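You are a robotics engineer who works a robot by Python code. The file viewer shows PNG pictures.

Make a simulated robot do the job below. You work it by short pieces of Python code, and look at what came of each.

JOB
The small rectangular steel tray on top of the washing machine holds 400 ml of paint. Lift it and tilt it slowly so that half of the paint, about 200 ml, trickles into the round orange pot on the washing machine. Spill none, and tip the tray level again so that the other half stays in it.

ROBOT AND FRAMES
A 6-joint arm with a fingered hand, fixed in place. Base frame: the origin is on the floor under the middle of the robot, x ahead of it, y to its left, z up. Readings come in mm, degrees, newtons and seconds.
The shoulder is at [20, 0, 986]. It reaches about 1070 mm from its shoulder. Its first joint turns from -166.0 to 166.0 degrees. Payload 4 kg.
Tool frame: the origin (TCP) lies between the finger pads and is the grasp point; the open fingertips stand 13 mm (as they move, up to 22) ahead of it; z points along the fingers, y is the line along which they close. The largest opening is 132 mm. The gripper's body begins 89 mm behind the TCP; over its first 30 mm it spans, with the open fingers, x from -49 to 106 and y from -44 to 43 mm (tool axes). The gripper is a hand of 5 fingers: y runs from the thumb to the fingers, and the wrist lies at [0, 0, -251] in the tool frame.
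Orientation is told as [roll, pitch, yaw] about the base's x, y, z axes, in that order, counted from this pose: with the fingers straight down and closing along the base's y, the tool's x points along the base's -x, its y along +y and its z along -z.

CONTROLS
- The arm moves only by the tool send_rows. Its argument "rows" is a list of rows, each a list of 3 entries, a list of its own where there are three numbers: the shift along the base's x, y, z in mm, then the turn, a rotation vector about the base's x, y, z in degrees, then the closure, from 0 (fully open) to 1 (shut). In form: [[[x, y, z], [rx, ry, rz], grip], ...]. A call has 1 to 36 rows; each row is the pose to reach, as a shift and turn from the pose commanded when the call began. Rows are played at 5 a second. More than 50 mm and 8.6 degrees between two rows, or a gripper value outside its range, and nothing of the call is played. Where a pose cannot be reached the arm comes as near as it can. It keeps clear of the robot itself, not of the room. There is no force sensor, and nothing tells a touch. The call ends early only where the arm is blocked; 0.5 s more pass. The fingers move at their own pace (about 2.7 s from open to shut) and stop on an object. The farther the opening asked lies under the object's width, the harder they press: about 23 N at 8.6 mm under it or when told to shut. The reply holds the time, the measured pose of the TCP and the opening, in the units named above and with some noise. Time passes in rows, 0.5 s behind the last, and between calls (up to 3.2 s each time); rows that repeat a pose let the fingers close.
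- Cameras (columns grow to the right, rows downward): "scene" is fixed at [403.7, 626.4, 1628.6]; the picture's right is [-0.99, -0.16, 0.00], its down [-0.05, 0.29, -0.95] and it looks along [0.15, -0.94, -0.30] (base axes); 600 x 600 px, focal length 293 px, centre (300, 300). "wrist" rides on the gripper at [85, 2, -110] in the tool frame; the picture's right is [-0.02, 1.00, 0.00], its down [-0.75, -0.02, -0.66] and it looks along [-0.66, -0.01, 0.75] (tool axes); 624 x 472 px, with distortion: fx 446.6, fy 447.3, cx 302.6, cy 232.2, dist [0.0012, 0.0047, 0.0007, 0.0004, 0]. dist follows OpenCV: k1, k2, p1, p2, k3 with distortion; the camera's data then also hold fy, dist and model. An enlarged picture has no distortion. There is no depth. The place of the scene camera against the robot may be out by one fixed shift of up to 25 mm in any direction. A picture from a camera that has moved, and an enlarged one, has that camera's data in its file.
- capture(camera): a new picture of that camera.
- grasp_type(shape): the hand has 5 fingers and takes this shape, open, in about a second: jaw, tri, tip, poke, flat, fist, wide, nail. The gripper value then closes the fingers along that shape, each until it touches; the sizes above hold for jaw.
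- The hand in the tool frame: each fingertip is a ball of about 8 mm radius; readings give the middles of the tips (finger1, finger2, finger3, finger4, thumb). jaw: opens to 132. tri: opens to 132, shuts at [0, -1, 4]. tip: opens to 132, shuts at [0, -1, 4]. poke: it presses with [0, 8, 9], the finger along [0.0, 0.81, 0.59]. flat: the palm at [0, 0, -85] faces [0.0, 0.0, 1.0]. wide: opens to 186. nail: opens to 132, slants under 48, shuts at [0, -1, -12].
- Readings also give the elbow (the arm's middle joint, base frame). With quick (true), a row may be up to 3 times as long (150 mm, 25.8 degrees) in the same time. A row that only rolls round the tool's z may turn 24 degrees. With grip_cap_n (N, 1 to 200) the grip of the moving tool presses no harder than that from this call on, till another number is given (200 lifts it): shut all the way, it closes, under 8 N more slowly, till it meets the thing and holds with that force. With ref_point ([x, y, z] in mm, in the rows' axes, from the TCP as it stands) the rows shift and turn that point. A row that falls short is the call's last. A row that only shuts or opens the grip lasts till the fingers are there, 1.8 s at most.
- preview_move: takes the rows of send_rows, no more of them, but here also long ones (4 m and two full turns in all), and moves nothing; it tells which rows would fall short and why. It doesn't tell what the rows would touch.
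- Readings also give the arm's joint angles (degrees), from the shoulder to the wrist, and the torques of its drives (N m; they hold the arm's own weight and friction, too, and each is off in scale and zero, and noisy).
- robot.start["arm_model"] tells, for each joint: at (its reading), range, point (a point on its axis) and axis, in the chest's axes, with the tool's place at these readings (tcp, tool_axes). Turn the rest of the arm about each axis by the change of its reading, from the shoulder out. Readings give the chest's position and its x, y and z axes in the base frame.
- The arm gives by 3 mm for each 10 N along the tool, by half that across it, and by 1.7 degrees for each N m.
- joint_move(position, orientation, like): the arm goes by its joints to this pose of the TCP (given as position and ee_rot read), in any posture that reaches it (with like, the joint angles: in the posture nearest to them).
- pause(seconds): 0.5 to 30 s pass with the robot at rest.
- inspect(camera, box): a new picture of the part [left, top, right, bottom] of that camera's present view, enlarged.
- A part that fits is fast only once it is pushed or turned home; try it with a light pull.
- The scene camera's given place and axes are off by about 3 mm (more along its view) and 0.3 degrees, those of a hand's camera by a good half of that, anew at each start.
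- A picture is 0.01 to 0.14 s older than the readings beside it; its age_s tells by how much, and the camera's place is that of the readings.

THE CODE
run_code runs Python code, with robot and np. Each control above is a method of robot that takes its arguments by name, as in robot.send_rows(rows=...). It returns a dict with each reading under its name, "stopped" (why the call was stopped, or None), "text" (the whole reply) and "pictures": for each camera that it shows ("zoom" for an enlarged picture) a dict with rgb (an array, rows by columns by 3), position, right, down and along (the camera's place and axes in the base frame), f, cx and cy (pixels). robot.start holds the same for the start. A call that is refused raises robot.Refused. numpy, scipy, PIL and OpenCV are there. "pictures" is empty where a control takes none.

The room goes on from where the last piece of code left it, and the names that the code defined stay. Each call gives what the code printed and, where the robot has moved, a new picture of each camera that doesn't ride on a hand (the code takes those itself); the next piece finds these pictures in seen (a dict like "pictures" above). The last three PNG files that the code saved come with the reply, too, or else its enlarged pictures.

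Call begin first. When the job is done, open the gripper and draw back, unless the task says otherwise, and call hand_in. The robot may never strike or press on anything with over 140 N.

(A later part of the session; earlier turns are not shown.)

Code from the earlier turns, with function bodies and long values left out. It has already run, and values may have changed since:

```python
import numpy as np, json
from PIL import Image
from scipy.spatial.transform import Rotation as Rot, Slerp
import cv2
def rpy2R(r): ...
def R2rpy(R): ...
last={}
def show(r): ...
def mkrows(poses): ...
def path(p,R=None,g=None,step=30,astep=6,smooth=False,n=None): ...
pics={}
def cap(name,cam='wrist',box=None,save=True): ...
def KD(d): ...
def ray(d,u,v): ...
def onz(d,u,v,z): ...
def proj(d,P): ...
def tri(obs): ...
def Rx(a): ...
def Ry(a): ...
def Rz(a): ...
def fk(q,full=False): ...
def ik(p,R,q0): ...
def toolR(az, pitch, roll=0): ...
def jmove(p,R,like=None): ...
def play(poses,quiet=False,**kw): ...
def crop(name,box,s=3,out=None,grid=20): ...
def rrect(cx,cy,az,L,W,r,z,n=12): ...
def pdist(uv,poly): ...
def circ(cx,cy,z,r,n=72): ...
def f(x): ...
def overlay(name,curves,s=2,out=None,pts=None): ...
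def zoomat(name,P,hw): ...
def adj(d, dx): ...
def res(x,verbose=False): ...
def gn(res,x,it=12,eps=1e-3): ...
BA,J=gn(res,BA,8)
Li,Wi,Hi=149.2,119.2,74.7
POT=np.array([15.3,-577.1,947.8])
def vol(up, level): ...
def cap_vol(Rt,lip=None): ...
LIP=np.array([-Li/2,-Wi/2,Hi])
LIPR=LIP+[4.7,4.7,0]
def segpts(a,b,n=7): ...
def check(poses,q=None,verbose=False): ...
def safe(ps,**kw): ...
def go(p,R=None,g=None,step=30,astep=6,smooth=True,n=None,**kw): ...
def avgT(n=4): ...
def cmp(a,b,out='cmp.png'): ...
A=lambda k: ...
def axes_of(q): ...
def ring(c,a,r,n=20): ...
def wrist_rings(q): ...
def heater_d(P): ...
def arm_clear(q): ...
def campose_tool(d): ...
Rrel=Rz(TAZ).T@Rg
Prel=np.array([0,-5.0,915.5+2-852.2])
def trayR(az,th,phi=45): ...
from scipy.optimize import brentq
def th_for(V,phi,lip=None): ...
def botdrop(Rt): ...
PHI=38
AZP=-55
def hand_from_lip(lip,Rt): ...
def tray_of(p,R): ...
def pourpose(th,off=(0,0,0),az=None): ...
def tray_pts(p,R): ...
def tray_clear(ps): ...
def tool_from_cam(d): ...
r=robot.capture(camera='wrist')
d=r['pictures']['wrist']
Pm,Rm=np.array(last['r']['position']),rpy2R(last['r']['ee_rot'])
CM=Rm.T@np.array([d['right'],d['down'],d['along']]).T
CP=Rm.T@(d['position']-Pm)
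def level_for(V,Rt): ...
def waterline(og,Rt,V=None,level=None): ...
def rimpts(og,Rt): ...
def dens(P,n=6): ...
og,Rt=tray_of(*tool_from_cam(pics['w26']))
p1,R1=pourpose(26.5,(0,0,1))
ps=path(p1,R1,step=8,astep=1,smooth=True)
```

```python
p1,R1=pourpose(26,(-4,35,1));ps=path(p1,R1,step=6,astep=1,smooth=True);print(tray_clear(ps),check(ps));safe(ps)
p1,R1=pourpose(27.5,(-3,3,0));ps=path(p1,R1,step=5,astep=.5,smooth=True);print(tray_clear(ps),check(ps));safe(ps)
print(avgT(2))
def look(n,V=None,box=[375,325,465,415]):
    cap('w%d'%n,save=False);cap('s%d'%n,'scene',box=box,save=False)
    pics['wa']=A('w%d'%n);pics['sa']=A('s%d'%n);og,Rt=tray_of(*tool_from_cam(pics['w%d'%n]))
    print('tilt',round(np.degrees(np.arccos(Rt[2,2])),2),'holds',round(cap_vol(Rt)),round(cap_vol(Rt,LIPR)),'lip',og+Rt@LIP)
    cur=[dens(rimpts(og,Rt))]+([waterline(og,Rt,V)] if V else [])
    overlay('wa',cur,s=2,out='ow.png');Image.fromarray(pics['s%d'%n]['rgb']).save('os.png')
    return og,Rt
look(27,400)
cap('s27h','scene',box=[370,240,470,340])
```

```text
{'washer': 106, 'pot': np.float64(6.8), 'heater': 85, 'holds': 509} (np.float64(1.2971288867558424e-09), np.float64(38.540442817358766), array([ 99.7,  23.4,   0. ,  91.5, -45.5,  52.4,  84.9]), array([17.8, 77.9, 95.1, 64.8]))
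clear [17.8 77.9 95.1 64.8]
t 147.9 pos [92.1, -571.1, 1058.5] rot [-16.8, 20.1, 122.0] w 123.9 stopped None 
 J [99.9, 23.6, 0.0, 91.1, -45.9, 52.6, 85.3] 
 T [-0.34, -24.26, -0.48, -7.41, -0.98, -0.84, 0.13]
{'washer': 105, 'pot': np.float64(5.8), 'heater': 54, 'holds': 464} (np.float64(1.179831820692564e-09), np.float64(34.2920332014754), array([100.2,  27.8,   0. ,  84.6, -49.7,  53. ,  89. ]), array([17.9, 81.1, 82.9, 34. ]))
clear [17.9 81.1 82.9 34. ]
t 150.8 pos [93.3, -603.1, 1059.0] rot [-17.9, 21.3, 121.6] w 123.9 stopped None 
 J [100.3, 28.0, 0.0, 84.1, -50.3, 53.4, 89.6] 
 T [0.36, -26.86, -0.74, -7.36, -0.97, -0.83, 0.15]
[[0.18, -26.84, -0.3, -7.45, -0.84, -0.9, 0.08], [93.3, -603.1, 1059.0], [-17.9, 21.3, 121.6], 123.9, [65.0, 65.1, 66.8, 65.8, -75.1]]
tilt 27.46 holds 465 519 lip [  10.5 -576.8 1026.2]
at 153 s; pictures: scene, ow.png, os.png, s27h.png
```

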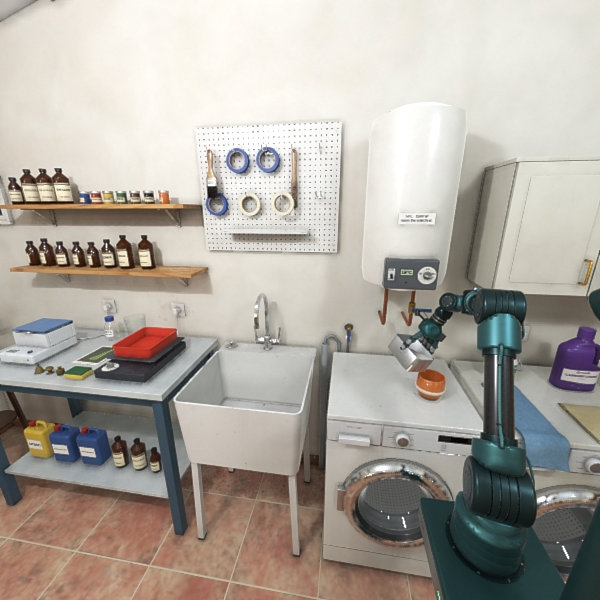

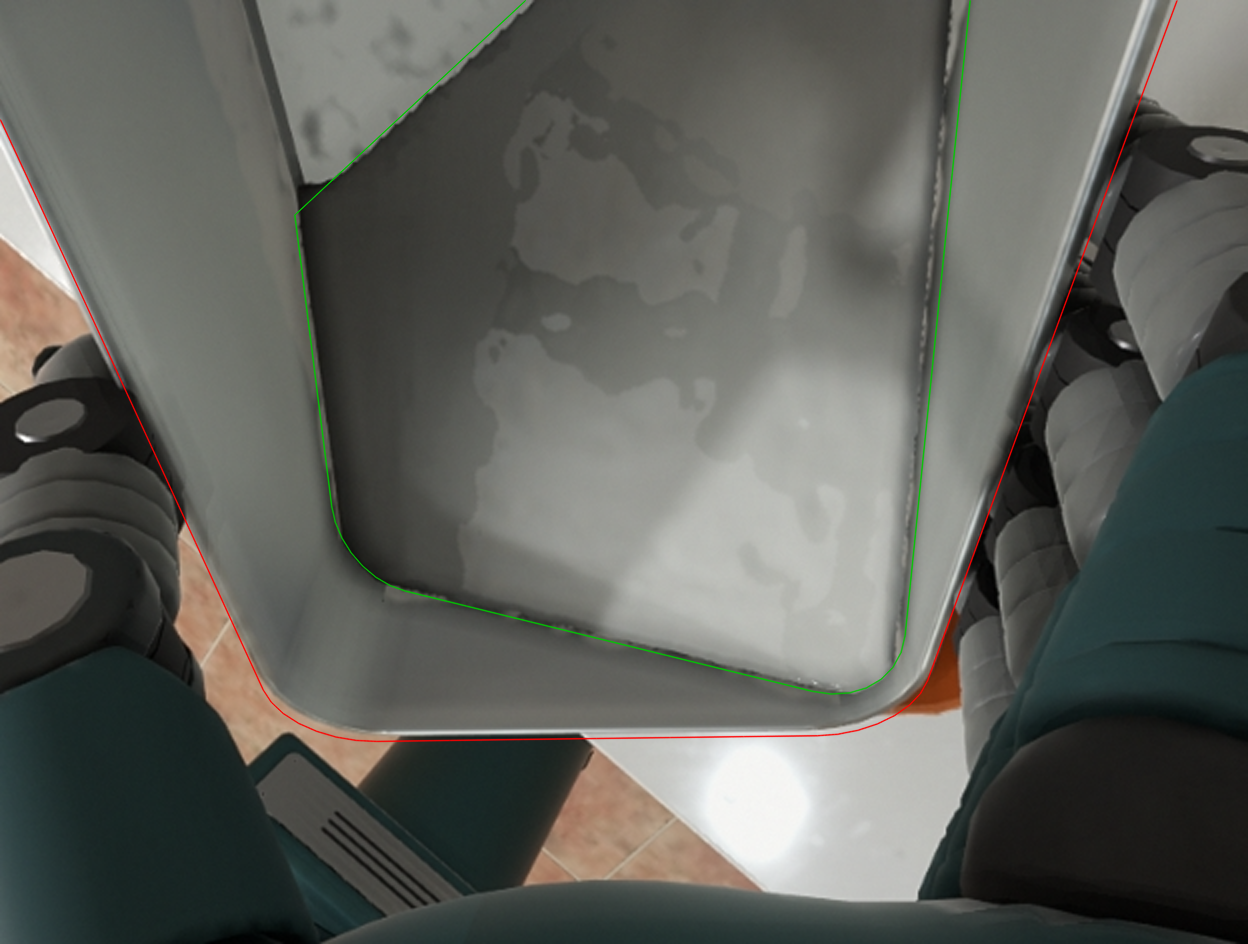

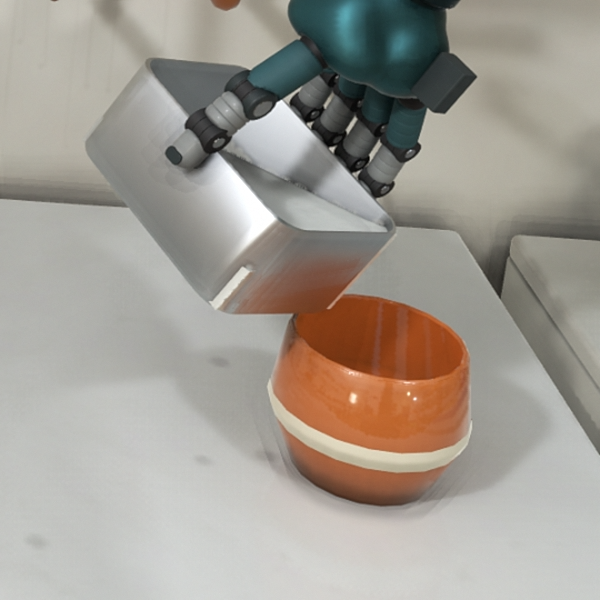

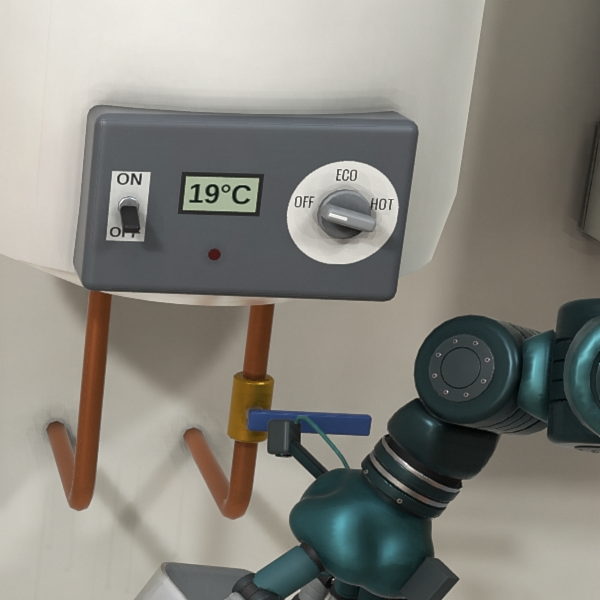

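```python
state={'th':27.5,'off':np.array([-3,3,0.])}
def tilt(th,rate=0.6,off=None,hold=0):
    off=state['off'] if off is None else np.array(off,float)
    n=max(2,int(np.ceil(abs(th-state['th'])/rate*5)));ps=[]
    for i in range(1,n+1):
        s=i/n;p,R=pourpose(state['th']+s*(th-state['th']),state['off']+s*(off-state['off']));ps.append((p,R,1.0))
    ps+= [ps[-1]]*hold
    w,mm,q,cl=check(ps[::3]+ps[-1:]);assert w<.5 and mm>1 and cl.min()>8,(w,mm,cl)
    r=play(ps,quiet=True);state['th']=th;state['off']=off;print('t',r['time'],r['position'],r['ee_rot'],r['grip_width']);return r
def strip(keys,out='strip.png',size=400):
    Image.fromarray(np.hstack([cv2.resize(pics[k]['rgb'],(size,size),interpolation=cv2.INTER_AREA) for k in keys])).save(out)
BOX=[400,340,460,400]
ks=[]
for th in (29.5,30.3,31):
    tilt(th,off=(-2,2,0));cap('p%.1f'%th,'scene',box=BOX,save=False);ks.append('p%.1f'%th)
strip(ks)
look(28,400,BOX)
```

```text
t 156.7 [92.7, -603.9, 1061.1] [-19.1, 22.9, 121.1] 123.9
t 158.5 [93.1, -601.7, 1062.4] [-19.6, 23.1, 120.8] 123.9
t 159.7 [93.3, -601.8, 1062.2] [-20.3, 24.1, 120.6] 123.9
tilt 31.11 holds 367 421 lip [  11.1 -576.4 1021.8]
at 160 s; pictures: scene, strip.png, ow.png, os.png
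```

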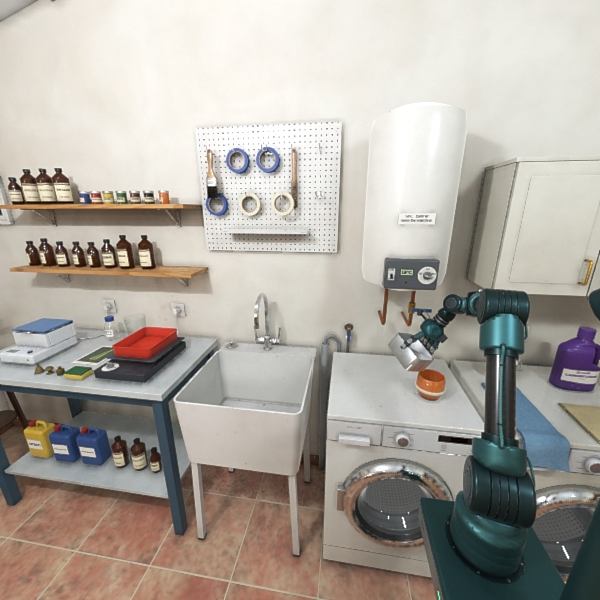

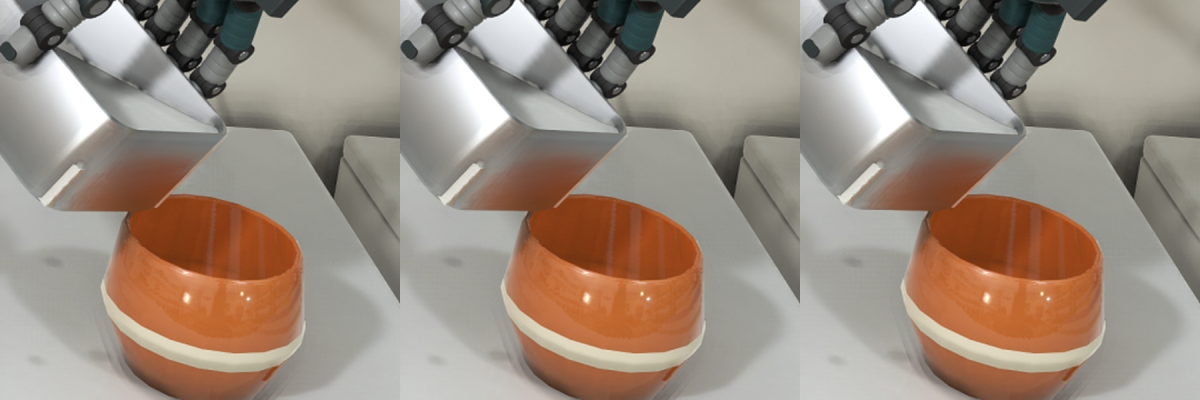

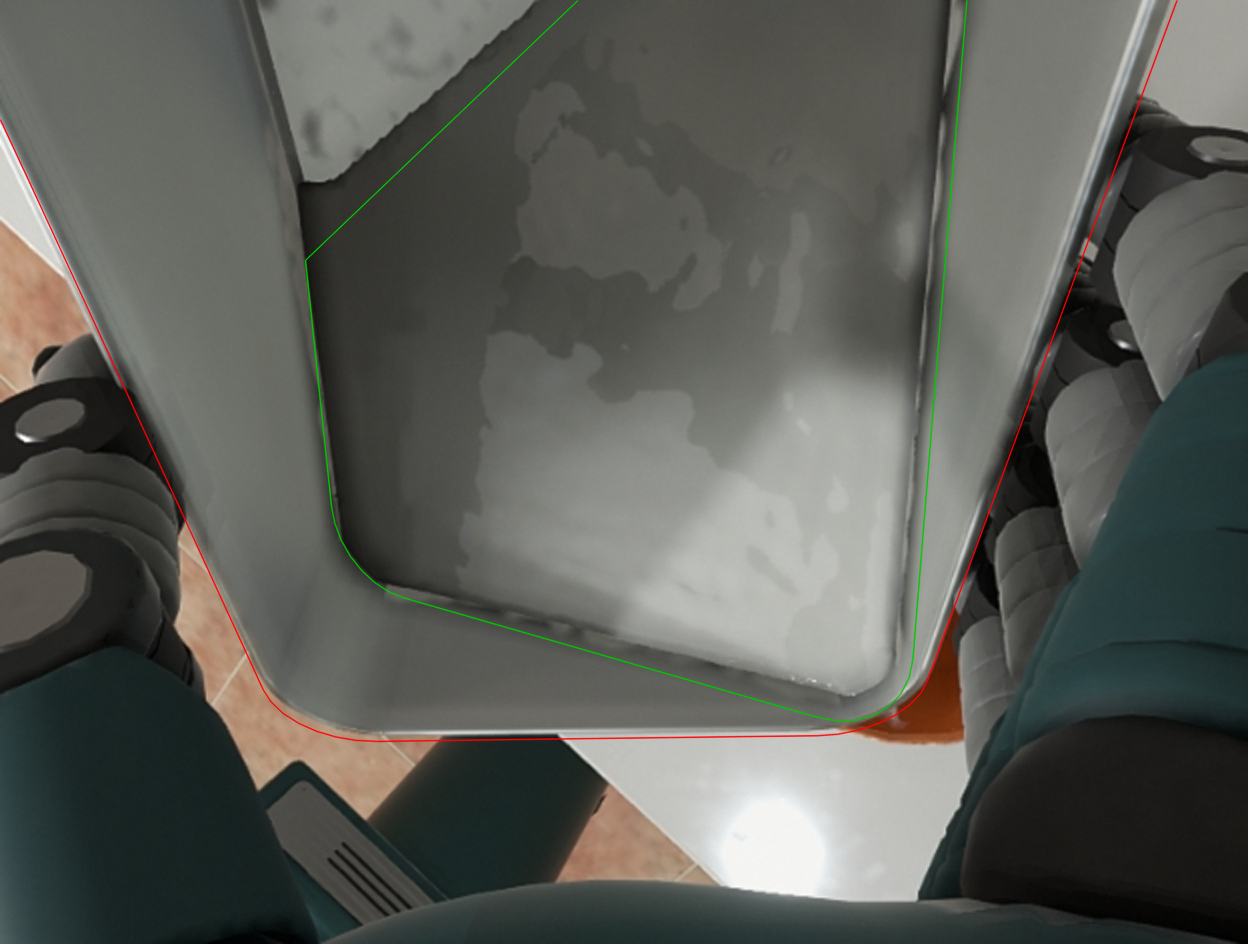

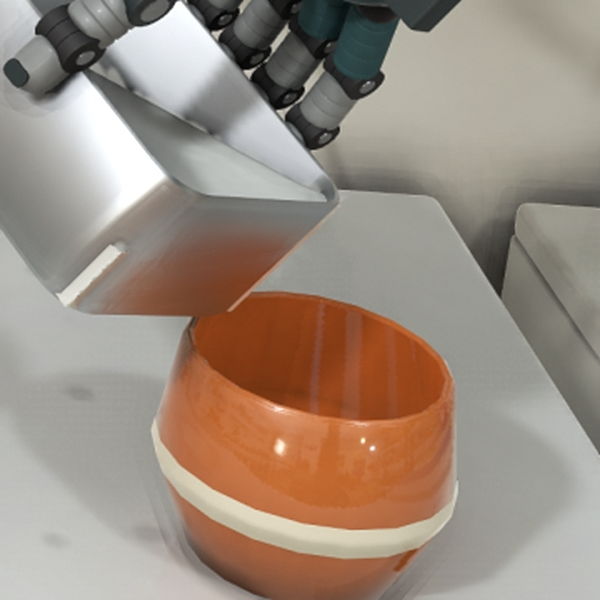

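```python
robot.pause(seconds=4)
look(29,400,BOX)
cmp('w27','w29')
```

```text
tilt 31.07 holds 368 422 lip [  10.9 -576.3 1021.7]
at 164 s; pictures: scene, ow.png, os.png, cmp.png
```

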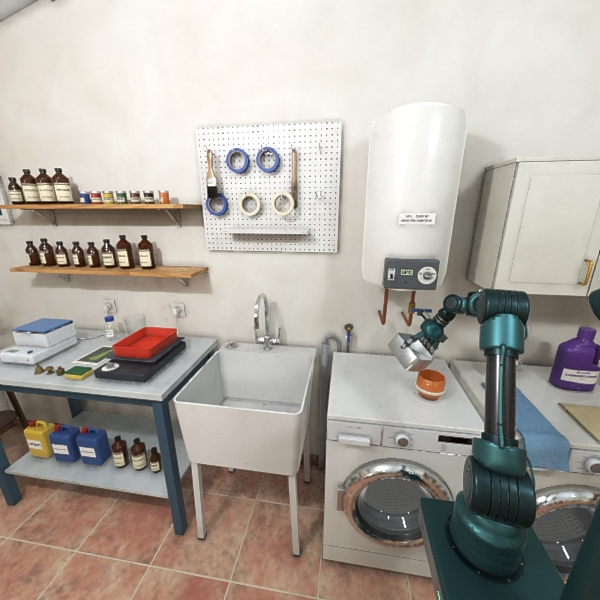

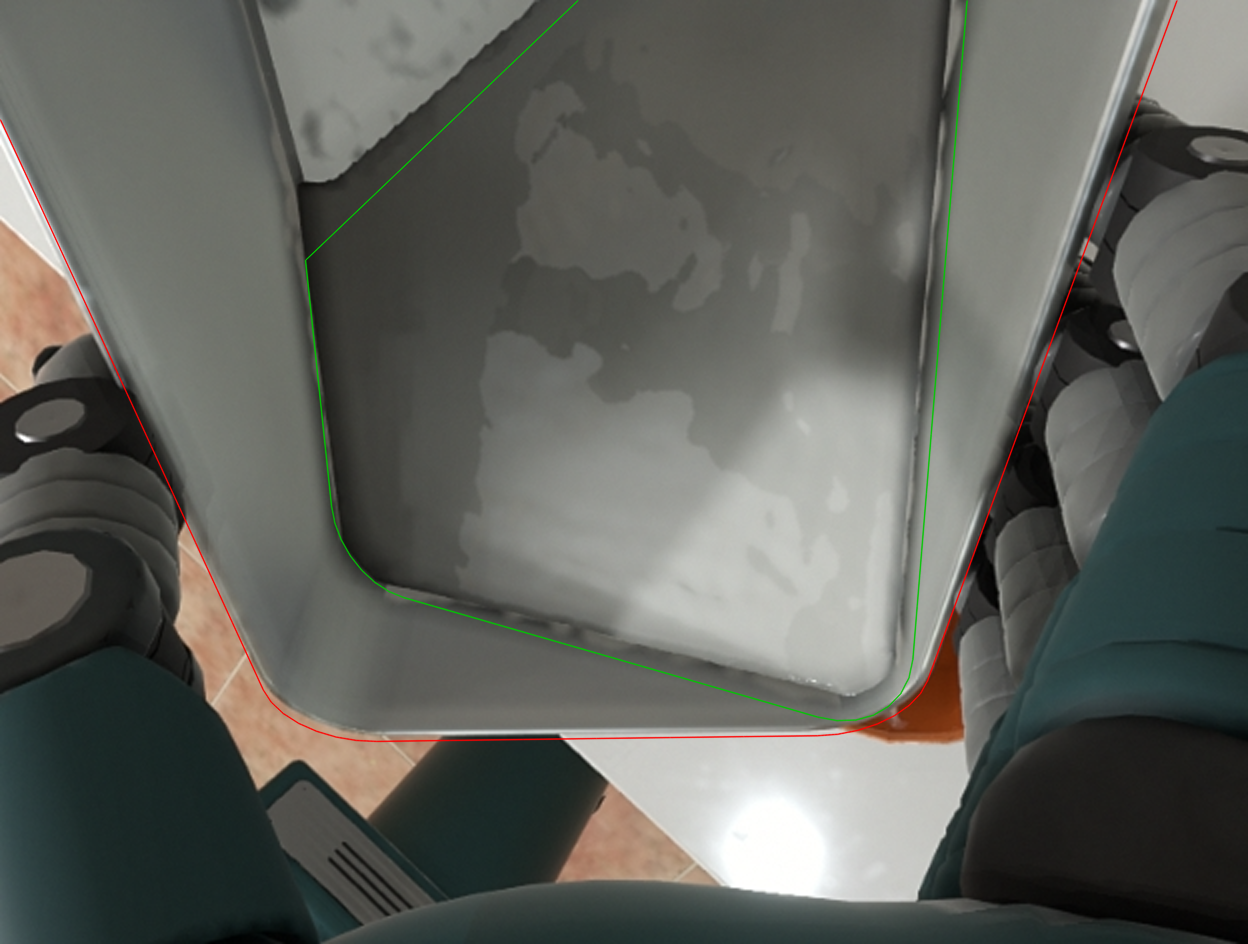

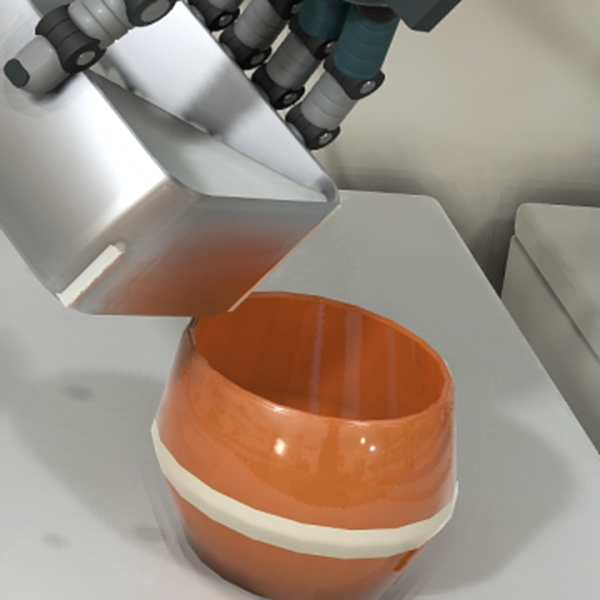

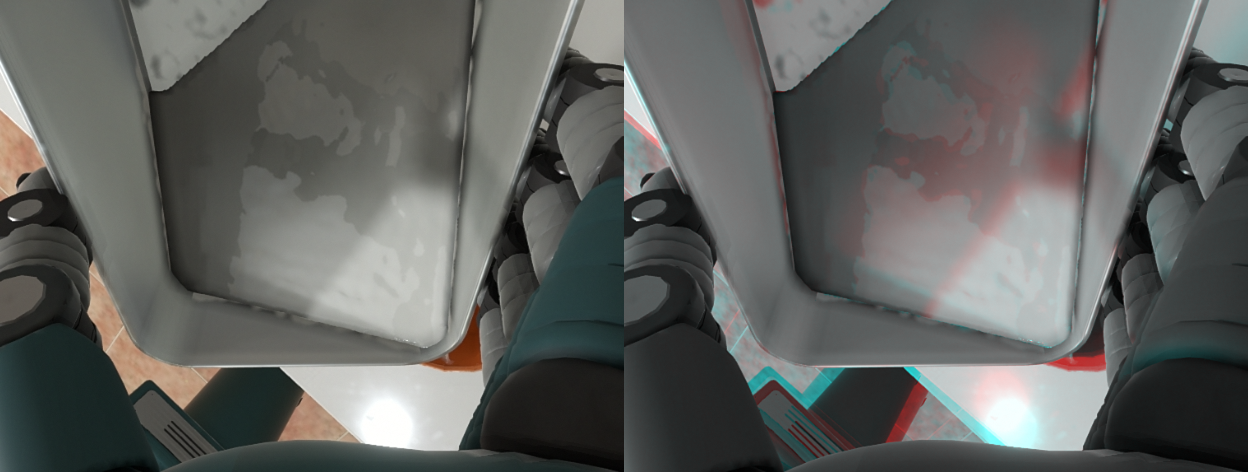

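```python
def gray(k): return cv2.GaussianBlur(pics[k]['rgb'].astype(np.float32).mean(2),(0,0),1.2)
def dry(k):
    # count of light pixels in the patch where the floor falls dry
    g=gray(k)[0:200,150:330];return int((g>0.5*(np.median(g[5:40,5:40])+np.median(gray(k)[150:200,175:200]))).sum())
print(dry('w27'),dry('w28'),dry('w29'))
ks=[];ref=dry('w29')
for th in (32,33,34):
    tilt(th,off=(1,1,0));k='p%.1f'%th;cap(k,'scene',box=BOX,save=False);ks.append(k);cap('q'+k,save=False);n=dry('q'+k);print(th,n)
    if abs(n-ref)>600:break
strip(ks)
look(30,400,BOX)
```

```text
9502 7044 7164
t 165.6 [93.5, -604.0, 1062.4] [-21.0, 24.4, 120.3] 123.9
32 6946
t 167.5 [93.4, -603.7, 1063.8] [-21.7, 25.1, 119.9] 123.9
33 6799
t 169.6 [93.8, -601.8, 1066.0] [-22.3, 26.1, 119.8] 123.9
34 17235
tilt 33.82 holds 307 359 lip [  14.9 -576.9 1021. ]
at 170 s; pictures: scene, strip.png, ow.png, os.png
```

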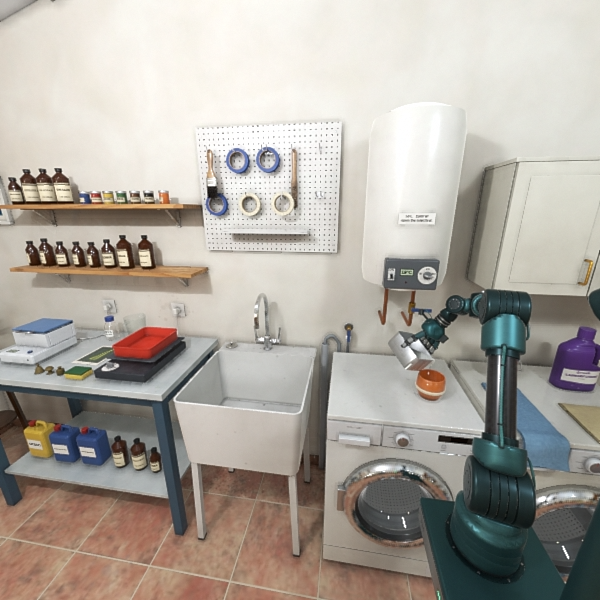

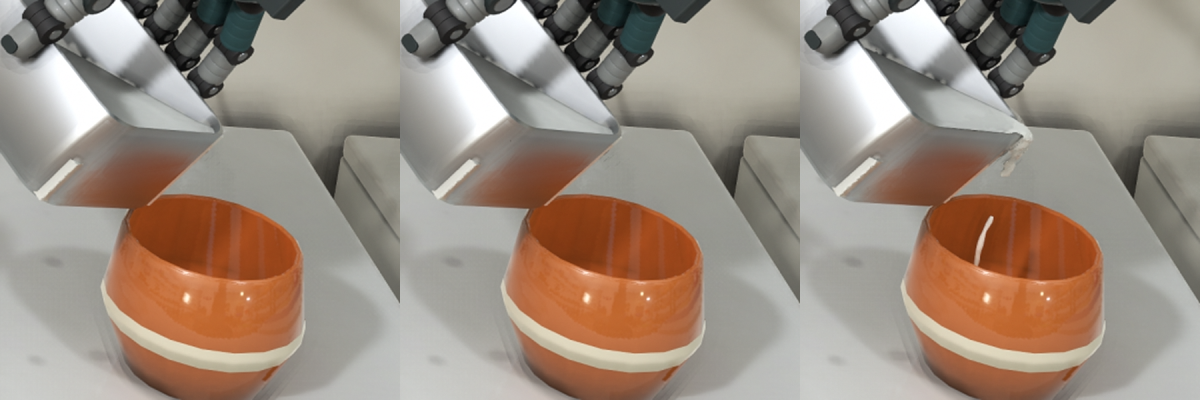

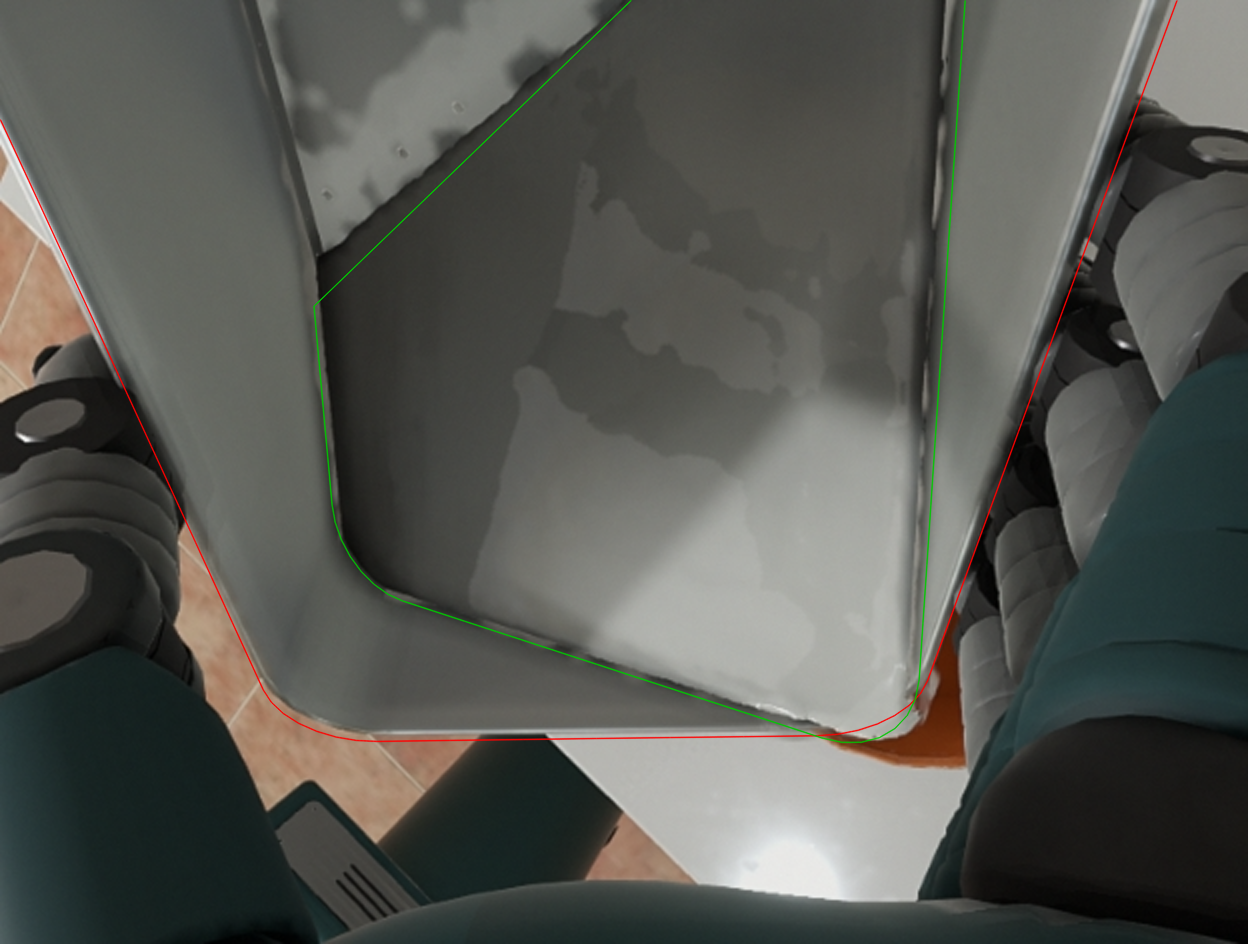

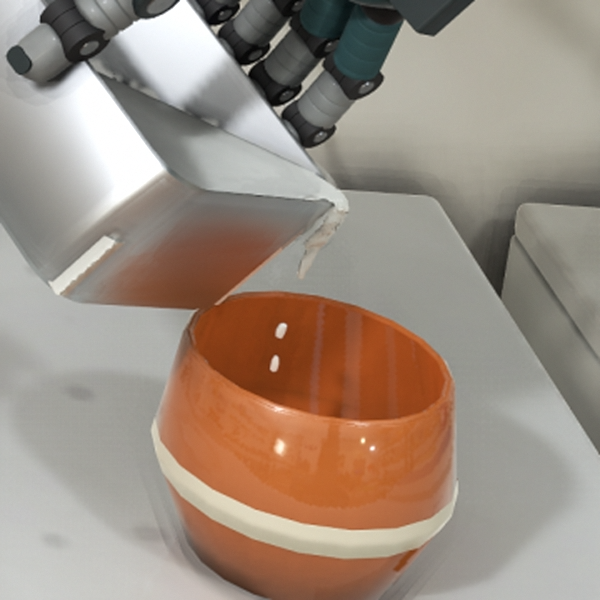

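```python
def shift(off,n=6):
    off=np.array(off,float);ps=[]
    for i in range(1,n+1):
        s=.5-.5*np.cos(np.pi*i/n);p,R=pourpose(state['th'],state['off']+s*(off-state['off']));ps.append((p,R,1.0))
    r=play(ps,quiet=True);state['off']=off;print('t',r['time'],r['position'],r['ee_rot'],r['grip_width'])
cap('a0','scene',box=BOX,save=False)
shift((-11,4,0),8)
cap('a1','scene',box=BOX,save=False)
robot.pause(seconds=2)
cap('a2','scene',box=BOX,save=False)
strip(['a0','a1','a2'])
look(31,360,BOX)
```

```text
t 175.3 [83.2, -600.3, 1064.6] [-22.4, 26.1, 119.8] 123.6
tilt 33.78 holds 307 360 lip [   3.2 -574.3 1020.1]
at 178 s; pictures: scene, strip.png, ow.png, os.png
```

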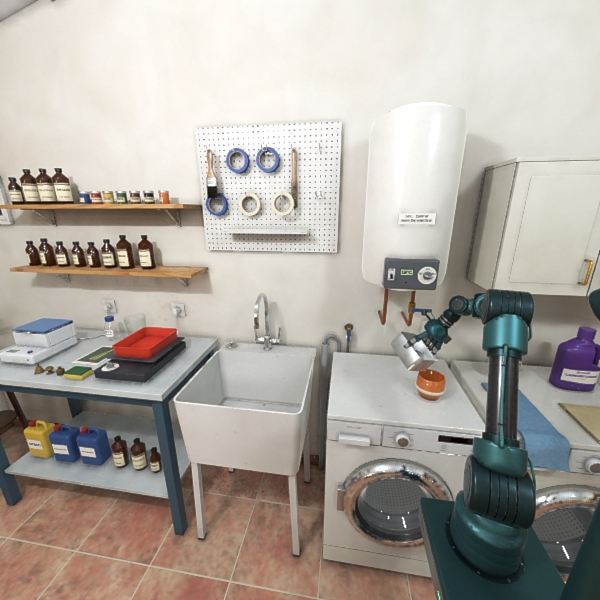

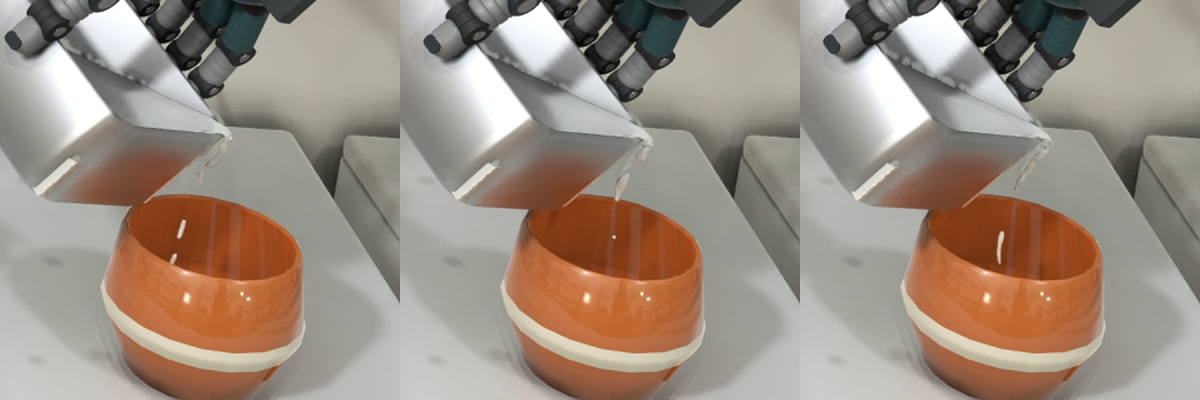

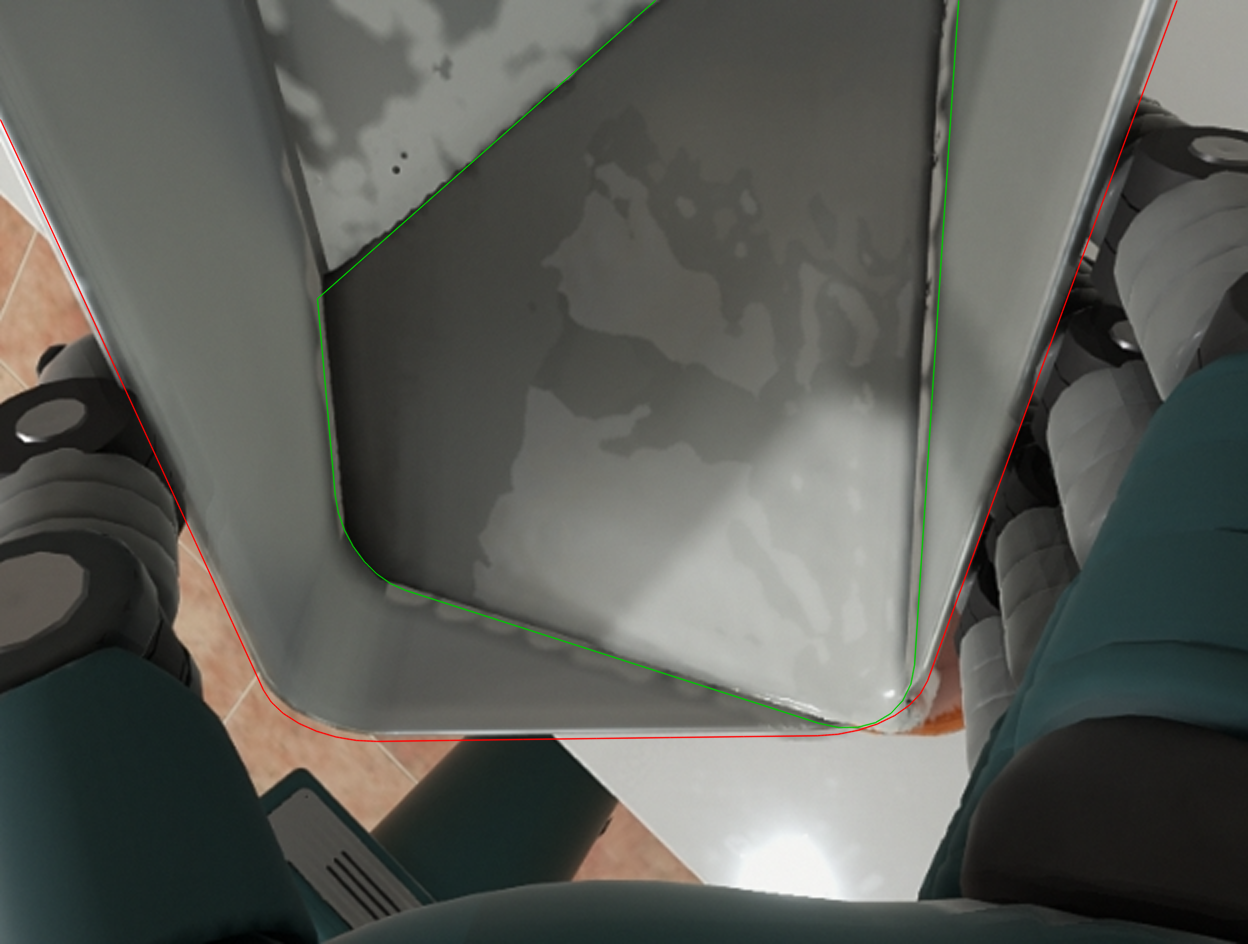

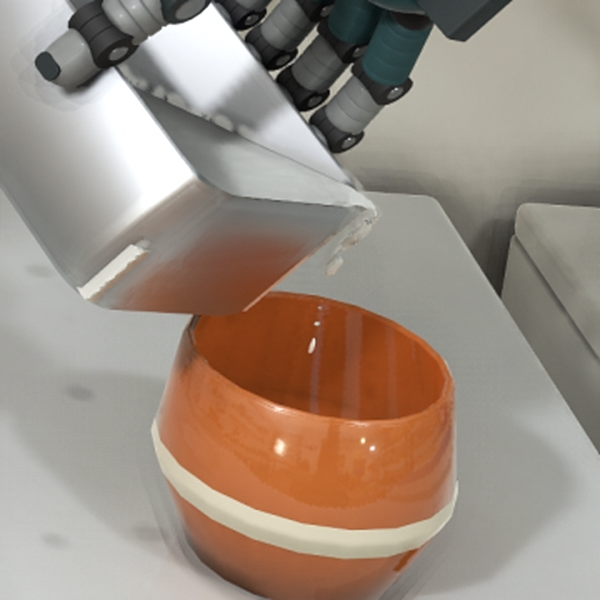

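```python
# refine the tray's pose against the wrist camera from the rim (pixels of the 2x picture)
rp=np.array([(5,140),(50,238),(95,330),(200,555),(250,665),(420,734),(600,733),(780,732),(960,590),(1000,478),(1075,235),(1125,85),(1150,10),(300,722)])/2-.25
d0=A('w27');og0,Rt0=tray_of(*tool_from_cam(pics['w27']))
def corr(og,Rt,x): return og+Rt@x[:3],Rt@Rot.from_rotvec(np.radians(x[3:])).as_matrix()
def f(x): return np.r_[pdist(rp,proj(d0,dens(rimpts(*corr(og0,Rt0,x)),3)))/1.5,x[:3]/2,x[3:]/0.7]
XC,J=gn(f,np.zeros(6));print(np.round(XC,2),f(XC))
def traypose(k): return corr(*tray_of(*tool_from_cam(pics[k])),XC)
def waterline(og,Rt,V=None,level=None):
    up=Rt[2];level=level_for(V,Rt) if level is None else level
    out=rrect(0,0,0,Li+.6,Wi+.6,16,0,8);out=np.vstack([np.linspace(a,b,300,endpoint=False) for a,b in zip(out,np.roll(out,-1,0))])
    out[:,2]=(level-out[:,:2]@up[:2])/up[2];ok=out[:,2]>=0
    keep=ok&((np.arange(len(ok))%20==0)|~np.roll(ok,1)|~np.roll(ok,-1))
    return out[keep]@Rt.T+og
def floor_edge(k,rows=None):
    g=cv2.GaussianBlur(pics[k]['rgb'].astype(np.float32).mean(2),(0,0),1.0);g=np.log(g+5)
    d=A(k);og,Rt=traypose(k);up=Rt[2]
    hd=up[:2]/np.linalg.norm(up[:2]);tg=np.array([-hd[1],hd[0]])
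    ss=np.arange(-70,70,0.25);ts=np.arange(-90,90,2.0)
    P=np.array([[[*(s*hd+t*tg),0] for s in ss] for t in ts])
    uv=proj(d,P.reshape(-1,3)@Rt.T+og).reshape(len(ts),len(ss),2).astype(np.float32)
    ok=(np.abs(P[...,0])<Li/2-8)&(np.abs(P[...,1])<Wi/2-6)&(uv[...,1]>2)&(uv[...,0]>2)
    I=cv2.remap(g,uv[...,0],uv[...,1],cv2.INTER_LINEAR)
    G=np.zeros_like(I);G[:,4:-4]=I[:,8:]-I[:,:-8];G[~ok]=0
    sc=G.sum(0)/np.maximum(ok.sum(0),8);i0=sc.argmax()
    es=[]
    for j in range(len(ts)):
        lo,hi=max(0,i0-24),min(len(ss),i0+24)
        if ok[j,lo:hi].all(): es.append((ts[j],ss[lo+G[j,lo:hi].argmax()]))
    es=np.array(es) if es else np.array([[0,ss[i0]]]);s0=np.median(es[:,1])
    return vol(up,s0*np.linalg.norm(up[:2])),s0,es
for k in ('w26','w27','w30','w31'):
    V,s0,es=floor_edge(k);print(k,round(np.degrees(np.arccos(traypose(k)[1][2,2])),2),round(V),s0,es[::4].T)
def look(n,V=None,box=BOX):
    cap('w%d'%n,save=False);cap('s%d'%n,'scene',box=box,save=False);return look2(n,V)
def look2(n,V=None):
    pics['wa']=A('w%d'%n);og,Rt=traypose('w%d'%n)
    Vf,s0,es=floor_edge('w%d'%n)
    print('tilt',round(np.degrees(np.arccos(Rt[2,2])),2),'holds',round(cap_vol(Rt)),round(cap_vol(Rt,LIPR)),'lip',og+Rt@LIP,'V by floor edge',round(Vf),s0,es[::5,1])
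    cur=[dens(rimpts(og,Rt)),waterline(og,Rt,V or Vf)]
    overlay('wa',cur,s=2,out='ow.png');Image.fromarray(pics['s%d'%n]['rgb']).save('os.png')
look2(27,400);import shutil;shutil.copy('ow.png','ow27.png');look2(31)
```

```text
[ 1.4  0.5 -0.5 -0.3  0.9  0.9] [-0.1  0.3 -0.2 -0.1  0.3 -0.9 -0.2  0.4  0.3  1.3 -0.3 -0.3 -0.3  0.4
  0.7  0.2 -0.2 -0.5  1.3  1.2]
w26 19.11 362 57.75 [[ 0. ]
 [57.8]]
w27 26.54 348 34.875 [[-6.   2.  10.  18.  26.  34. ]
 [33.8 34.  35.  35.  35.  35.5]]
w30 32.9 368 25.25 [[-18.  -10.   -2.    6.   14.   22.   30.   38. ]
 [ 24.   25.   24.2  24.8  25.2  25.   25.2  25.5]]
w31 32.86 333 21.0 [[-24.  -16.   -8.    0.    8.   16.   24.   32.   40. ]
 [ 21.2  21.   21.   21.   20.8  21.   21.   20.8  21.5]]
tilt 26.54 holds 493 546 lip [  11.6 -579.5 1028.3] V by floor edge 348 34.875 [33.8 34.2 34.8 35.  35.5]
tilt 32.86 holds 327 380 lip [   4.  -577.  1022.4] V by floor edge 333 21.0 [21.2 20.2 21.  20.8 21.  20.8 20.8 21.8]
at 178 s; pictures: ow27.png, ow.png, os.png
```

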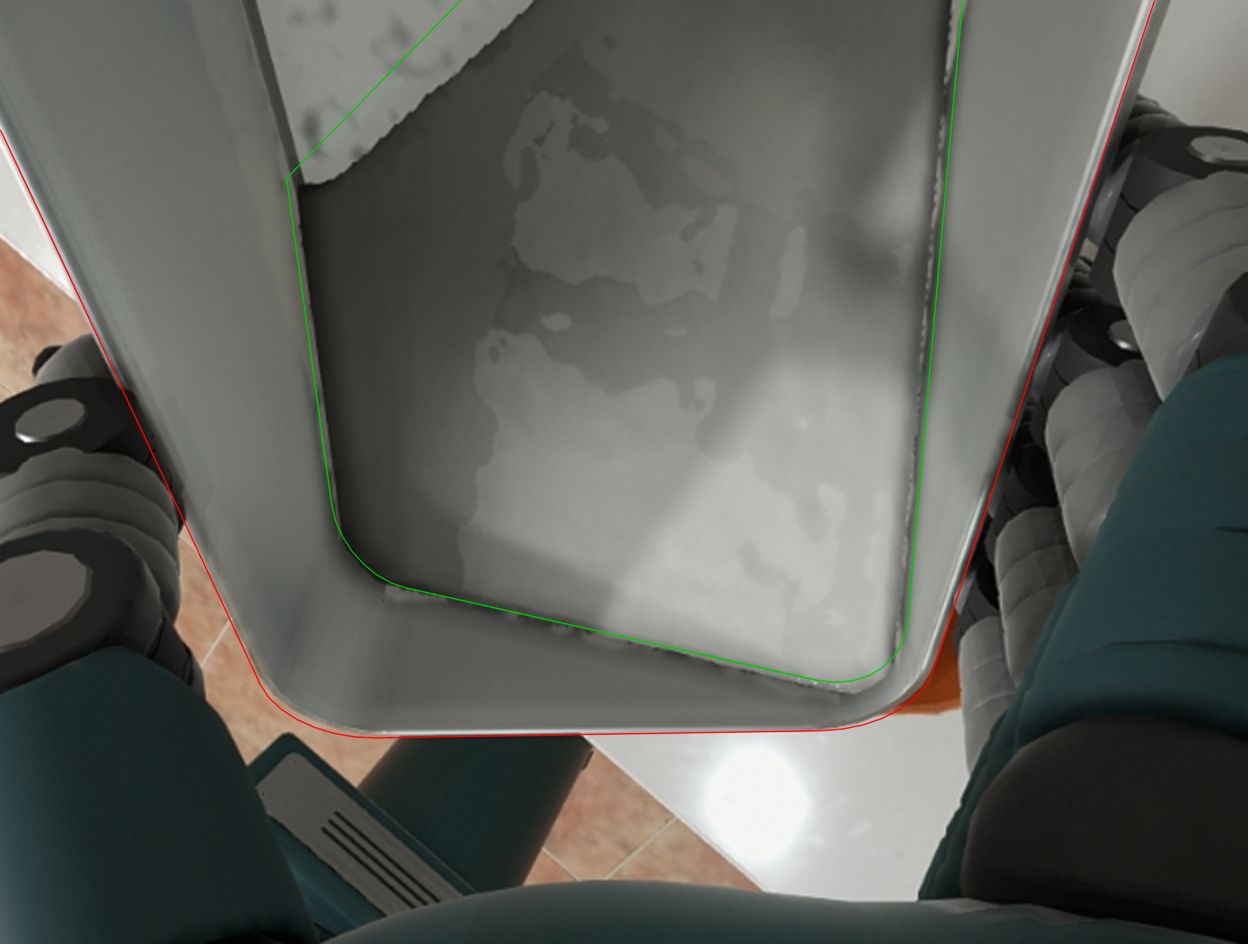

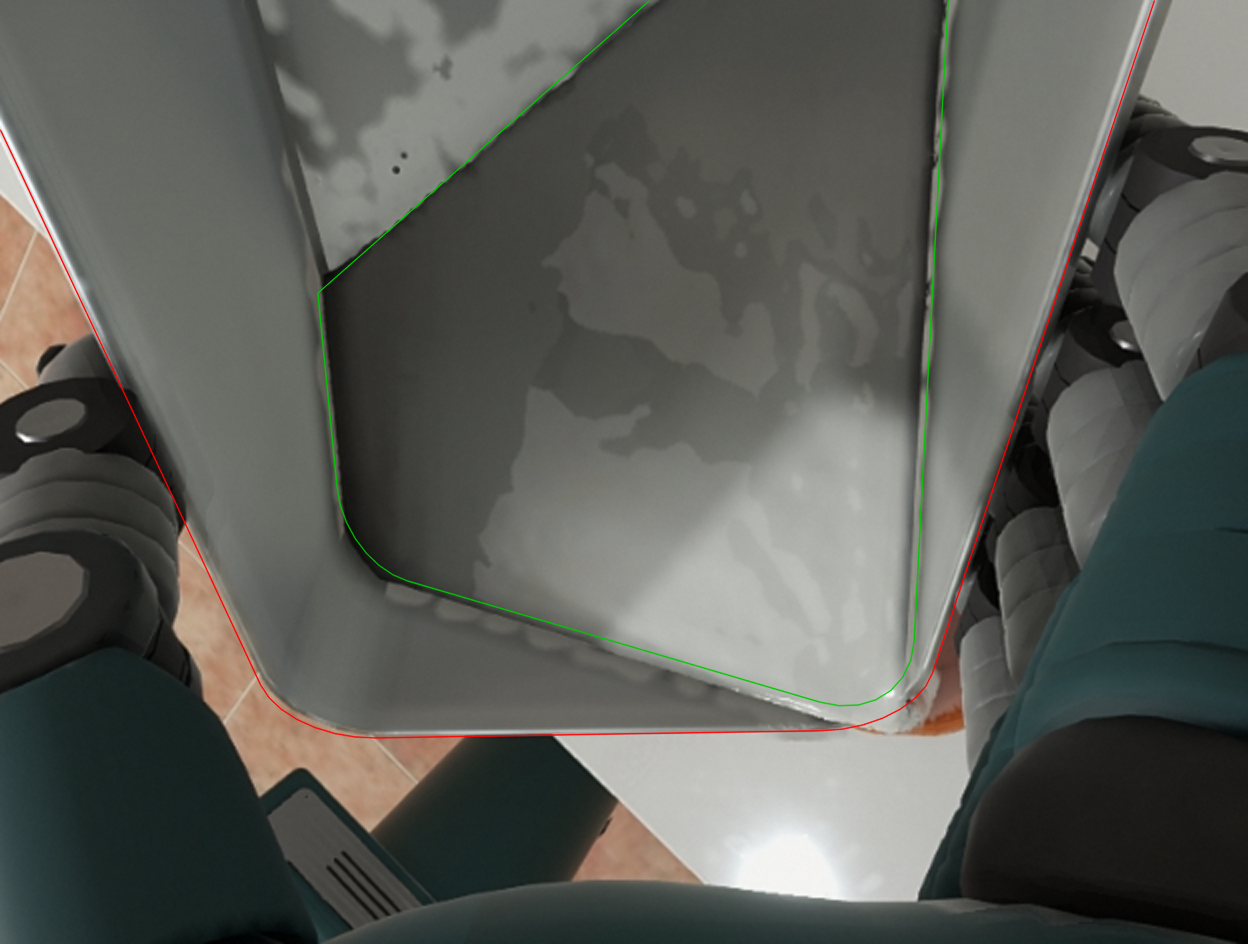

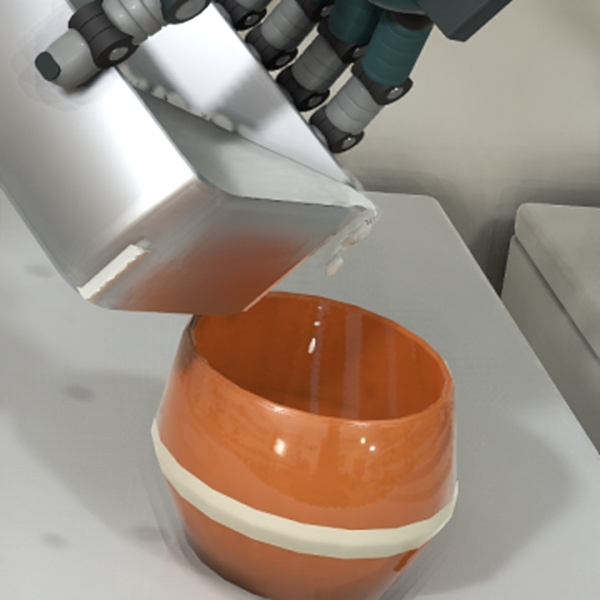

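```python
def gauge(k):
    V,s0,es=floor_edge(k);up=tray_of(*tool_from_cam(pics[k]))[1][2]
    return round(np.degrees(np.arccos(up[2])),2),round(vol(up,s0*np.linalg.norm(up[:2]))),s0
for k in ('w26','w27','w30','w31'):print(k,gauge(k))
ks=[]
for th in (35,36,37,38):
    tilt(th,rate=0.45);k='p%.1f'%th;cap(k,'scene',box=BOX,save=False);ks.append(k);cap('q'+k,save=False);print(th,gauge('q'+k))
strip(ks,size=380)
look(32)
```

```text
w26 (np.float64(20.03), 381, np.float64(57.75))
w27 (np.float64(27.46), 362, np.float64(34.875))
w30 (np.float64(33.82), 380, np.float64(25.25))
w31 (np.float64(33.78), 345, np.float64(21.0))
t 183.9 [81.6, -600.9, 1065.5] [-23.1, 26.5, 119.3] 123.6
35 (np.float64(34.67), 340, np.float64(19.0))
t 187.6 [79.7, -599.0, 1066.8] [-24.0, 27.3, 118.9] 123.6
36 (np.float64(35.75), 317, np.float64(14.5))
t 191.0 [79.5, -599.4, 1067.0] [-24.6, 28.2, 118.7] 123.6
37 (np.float64(36.8), 315, np.float64(12.75))
t 195.0 [78.3, -599.4, 1066.6] [-25.8, 29.4, 118.2] 123.6
38 (np.float64(38.32), 305, np.float64(9.5))
tilt 37.37 holds 243 292 lip [   3.4 -577.5 1020.1] V by floor edge 282 7.75 [8.2 8.  7.5 8.  7.8 7.2 8.  7.8 8.5 9.8]
at 196 s; pictures: scene, strip.png, ow.png, os.png
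```

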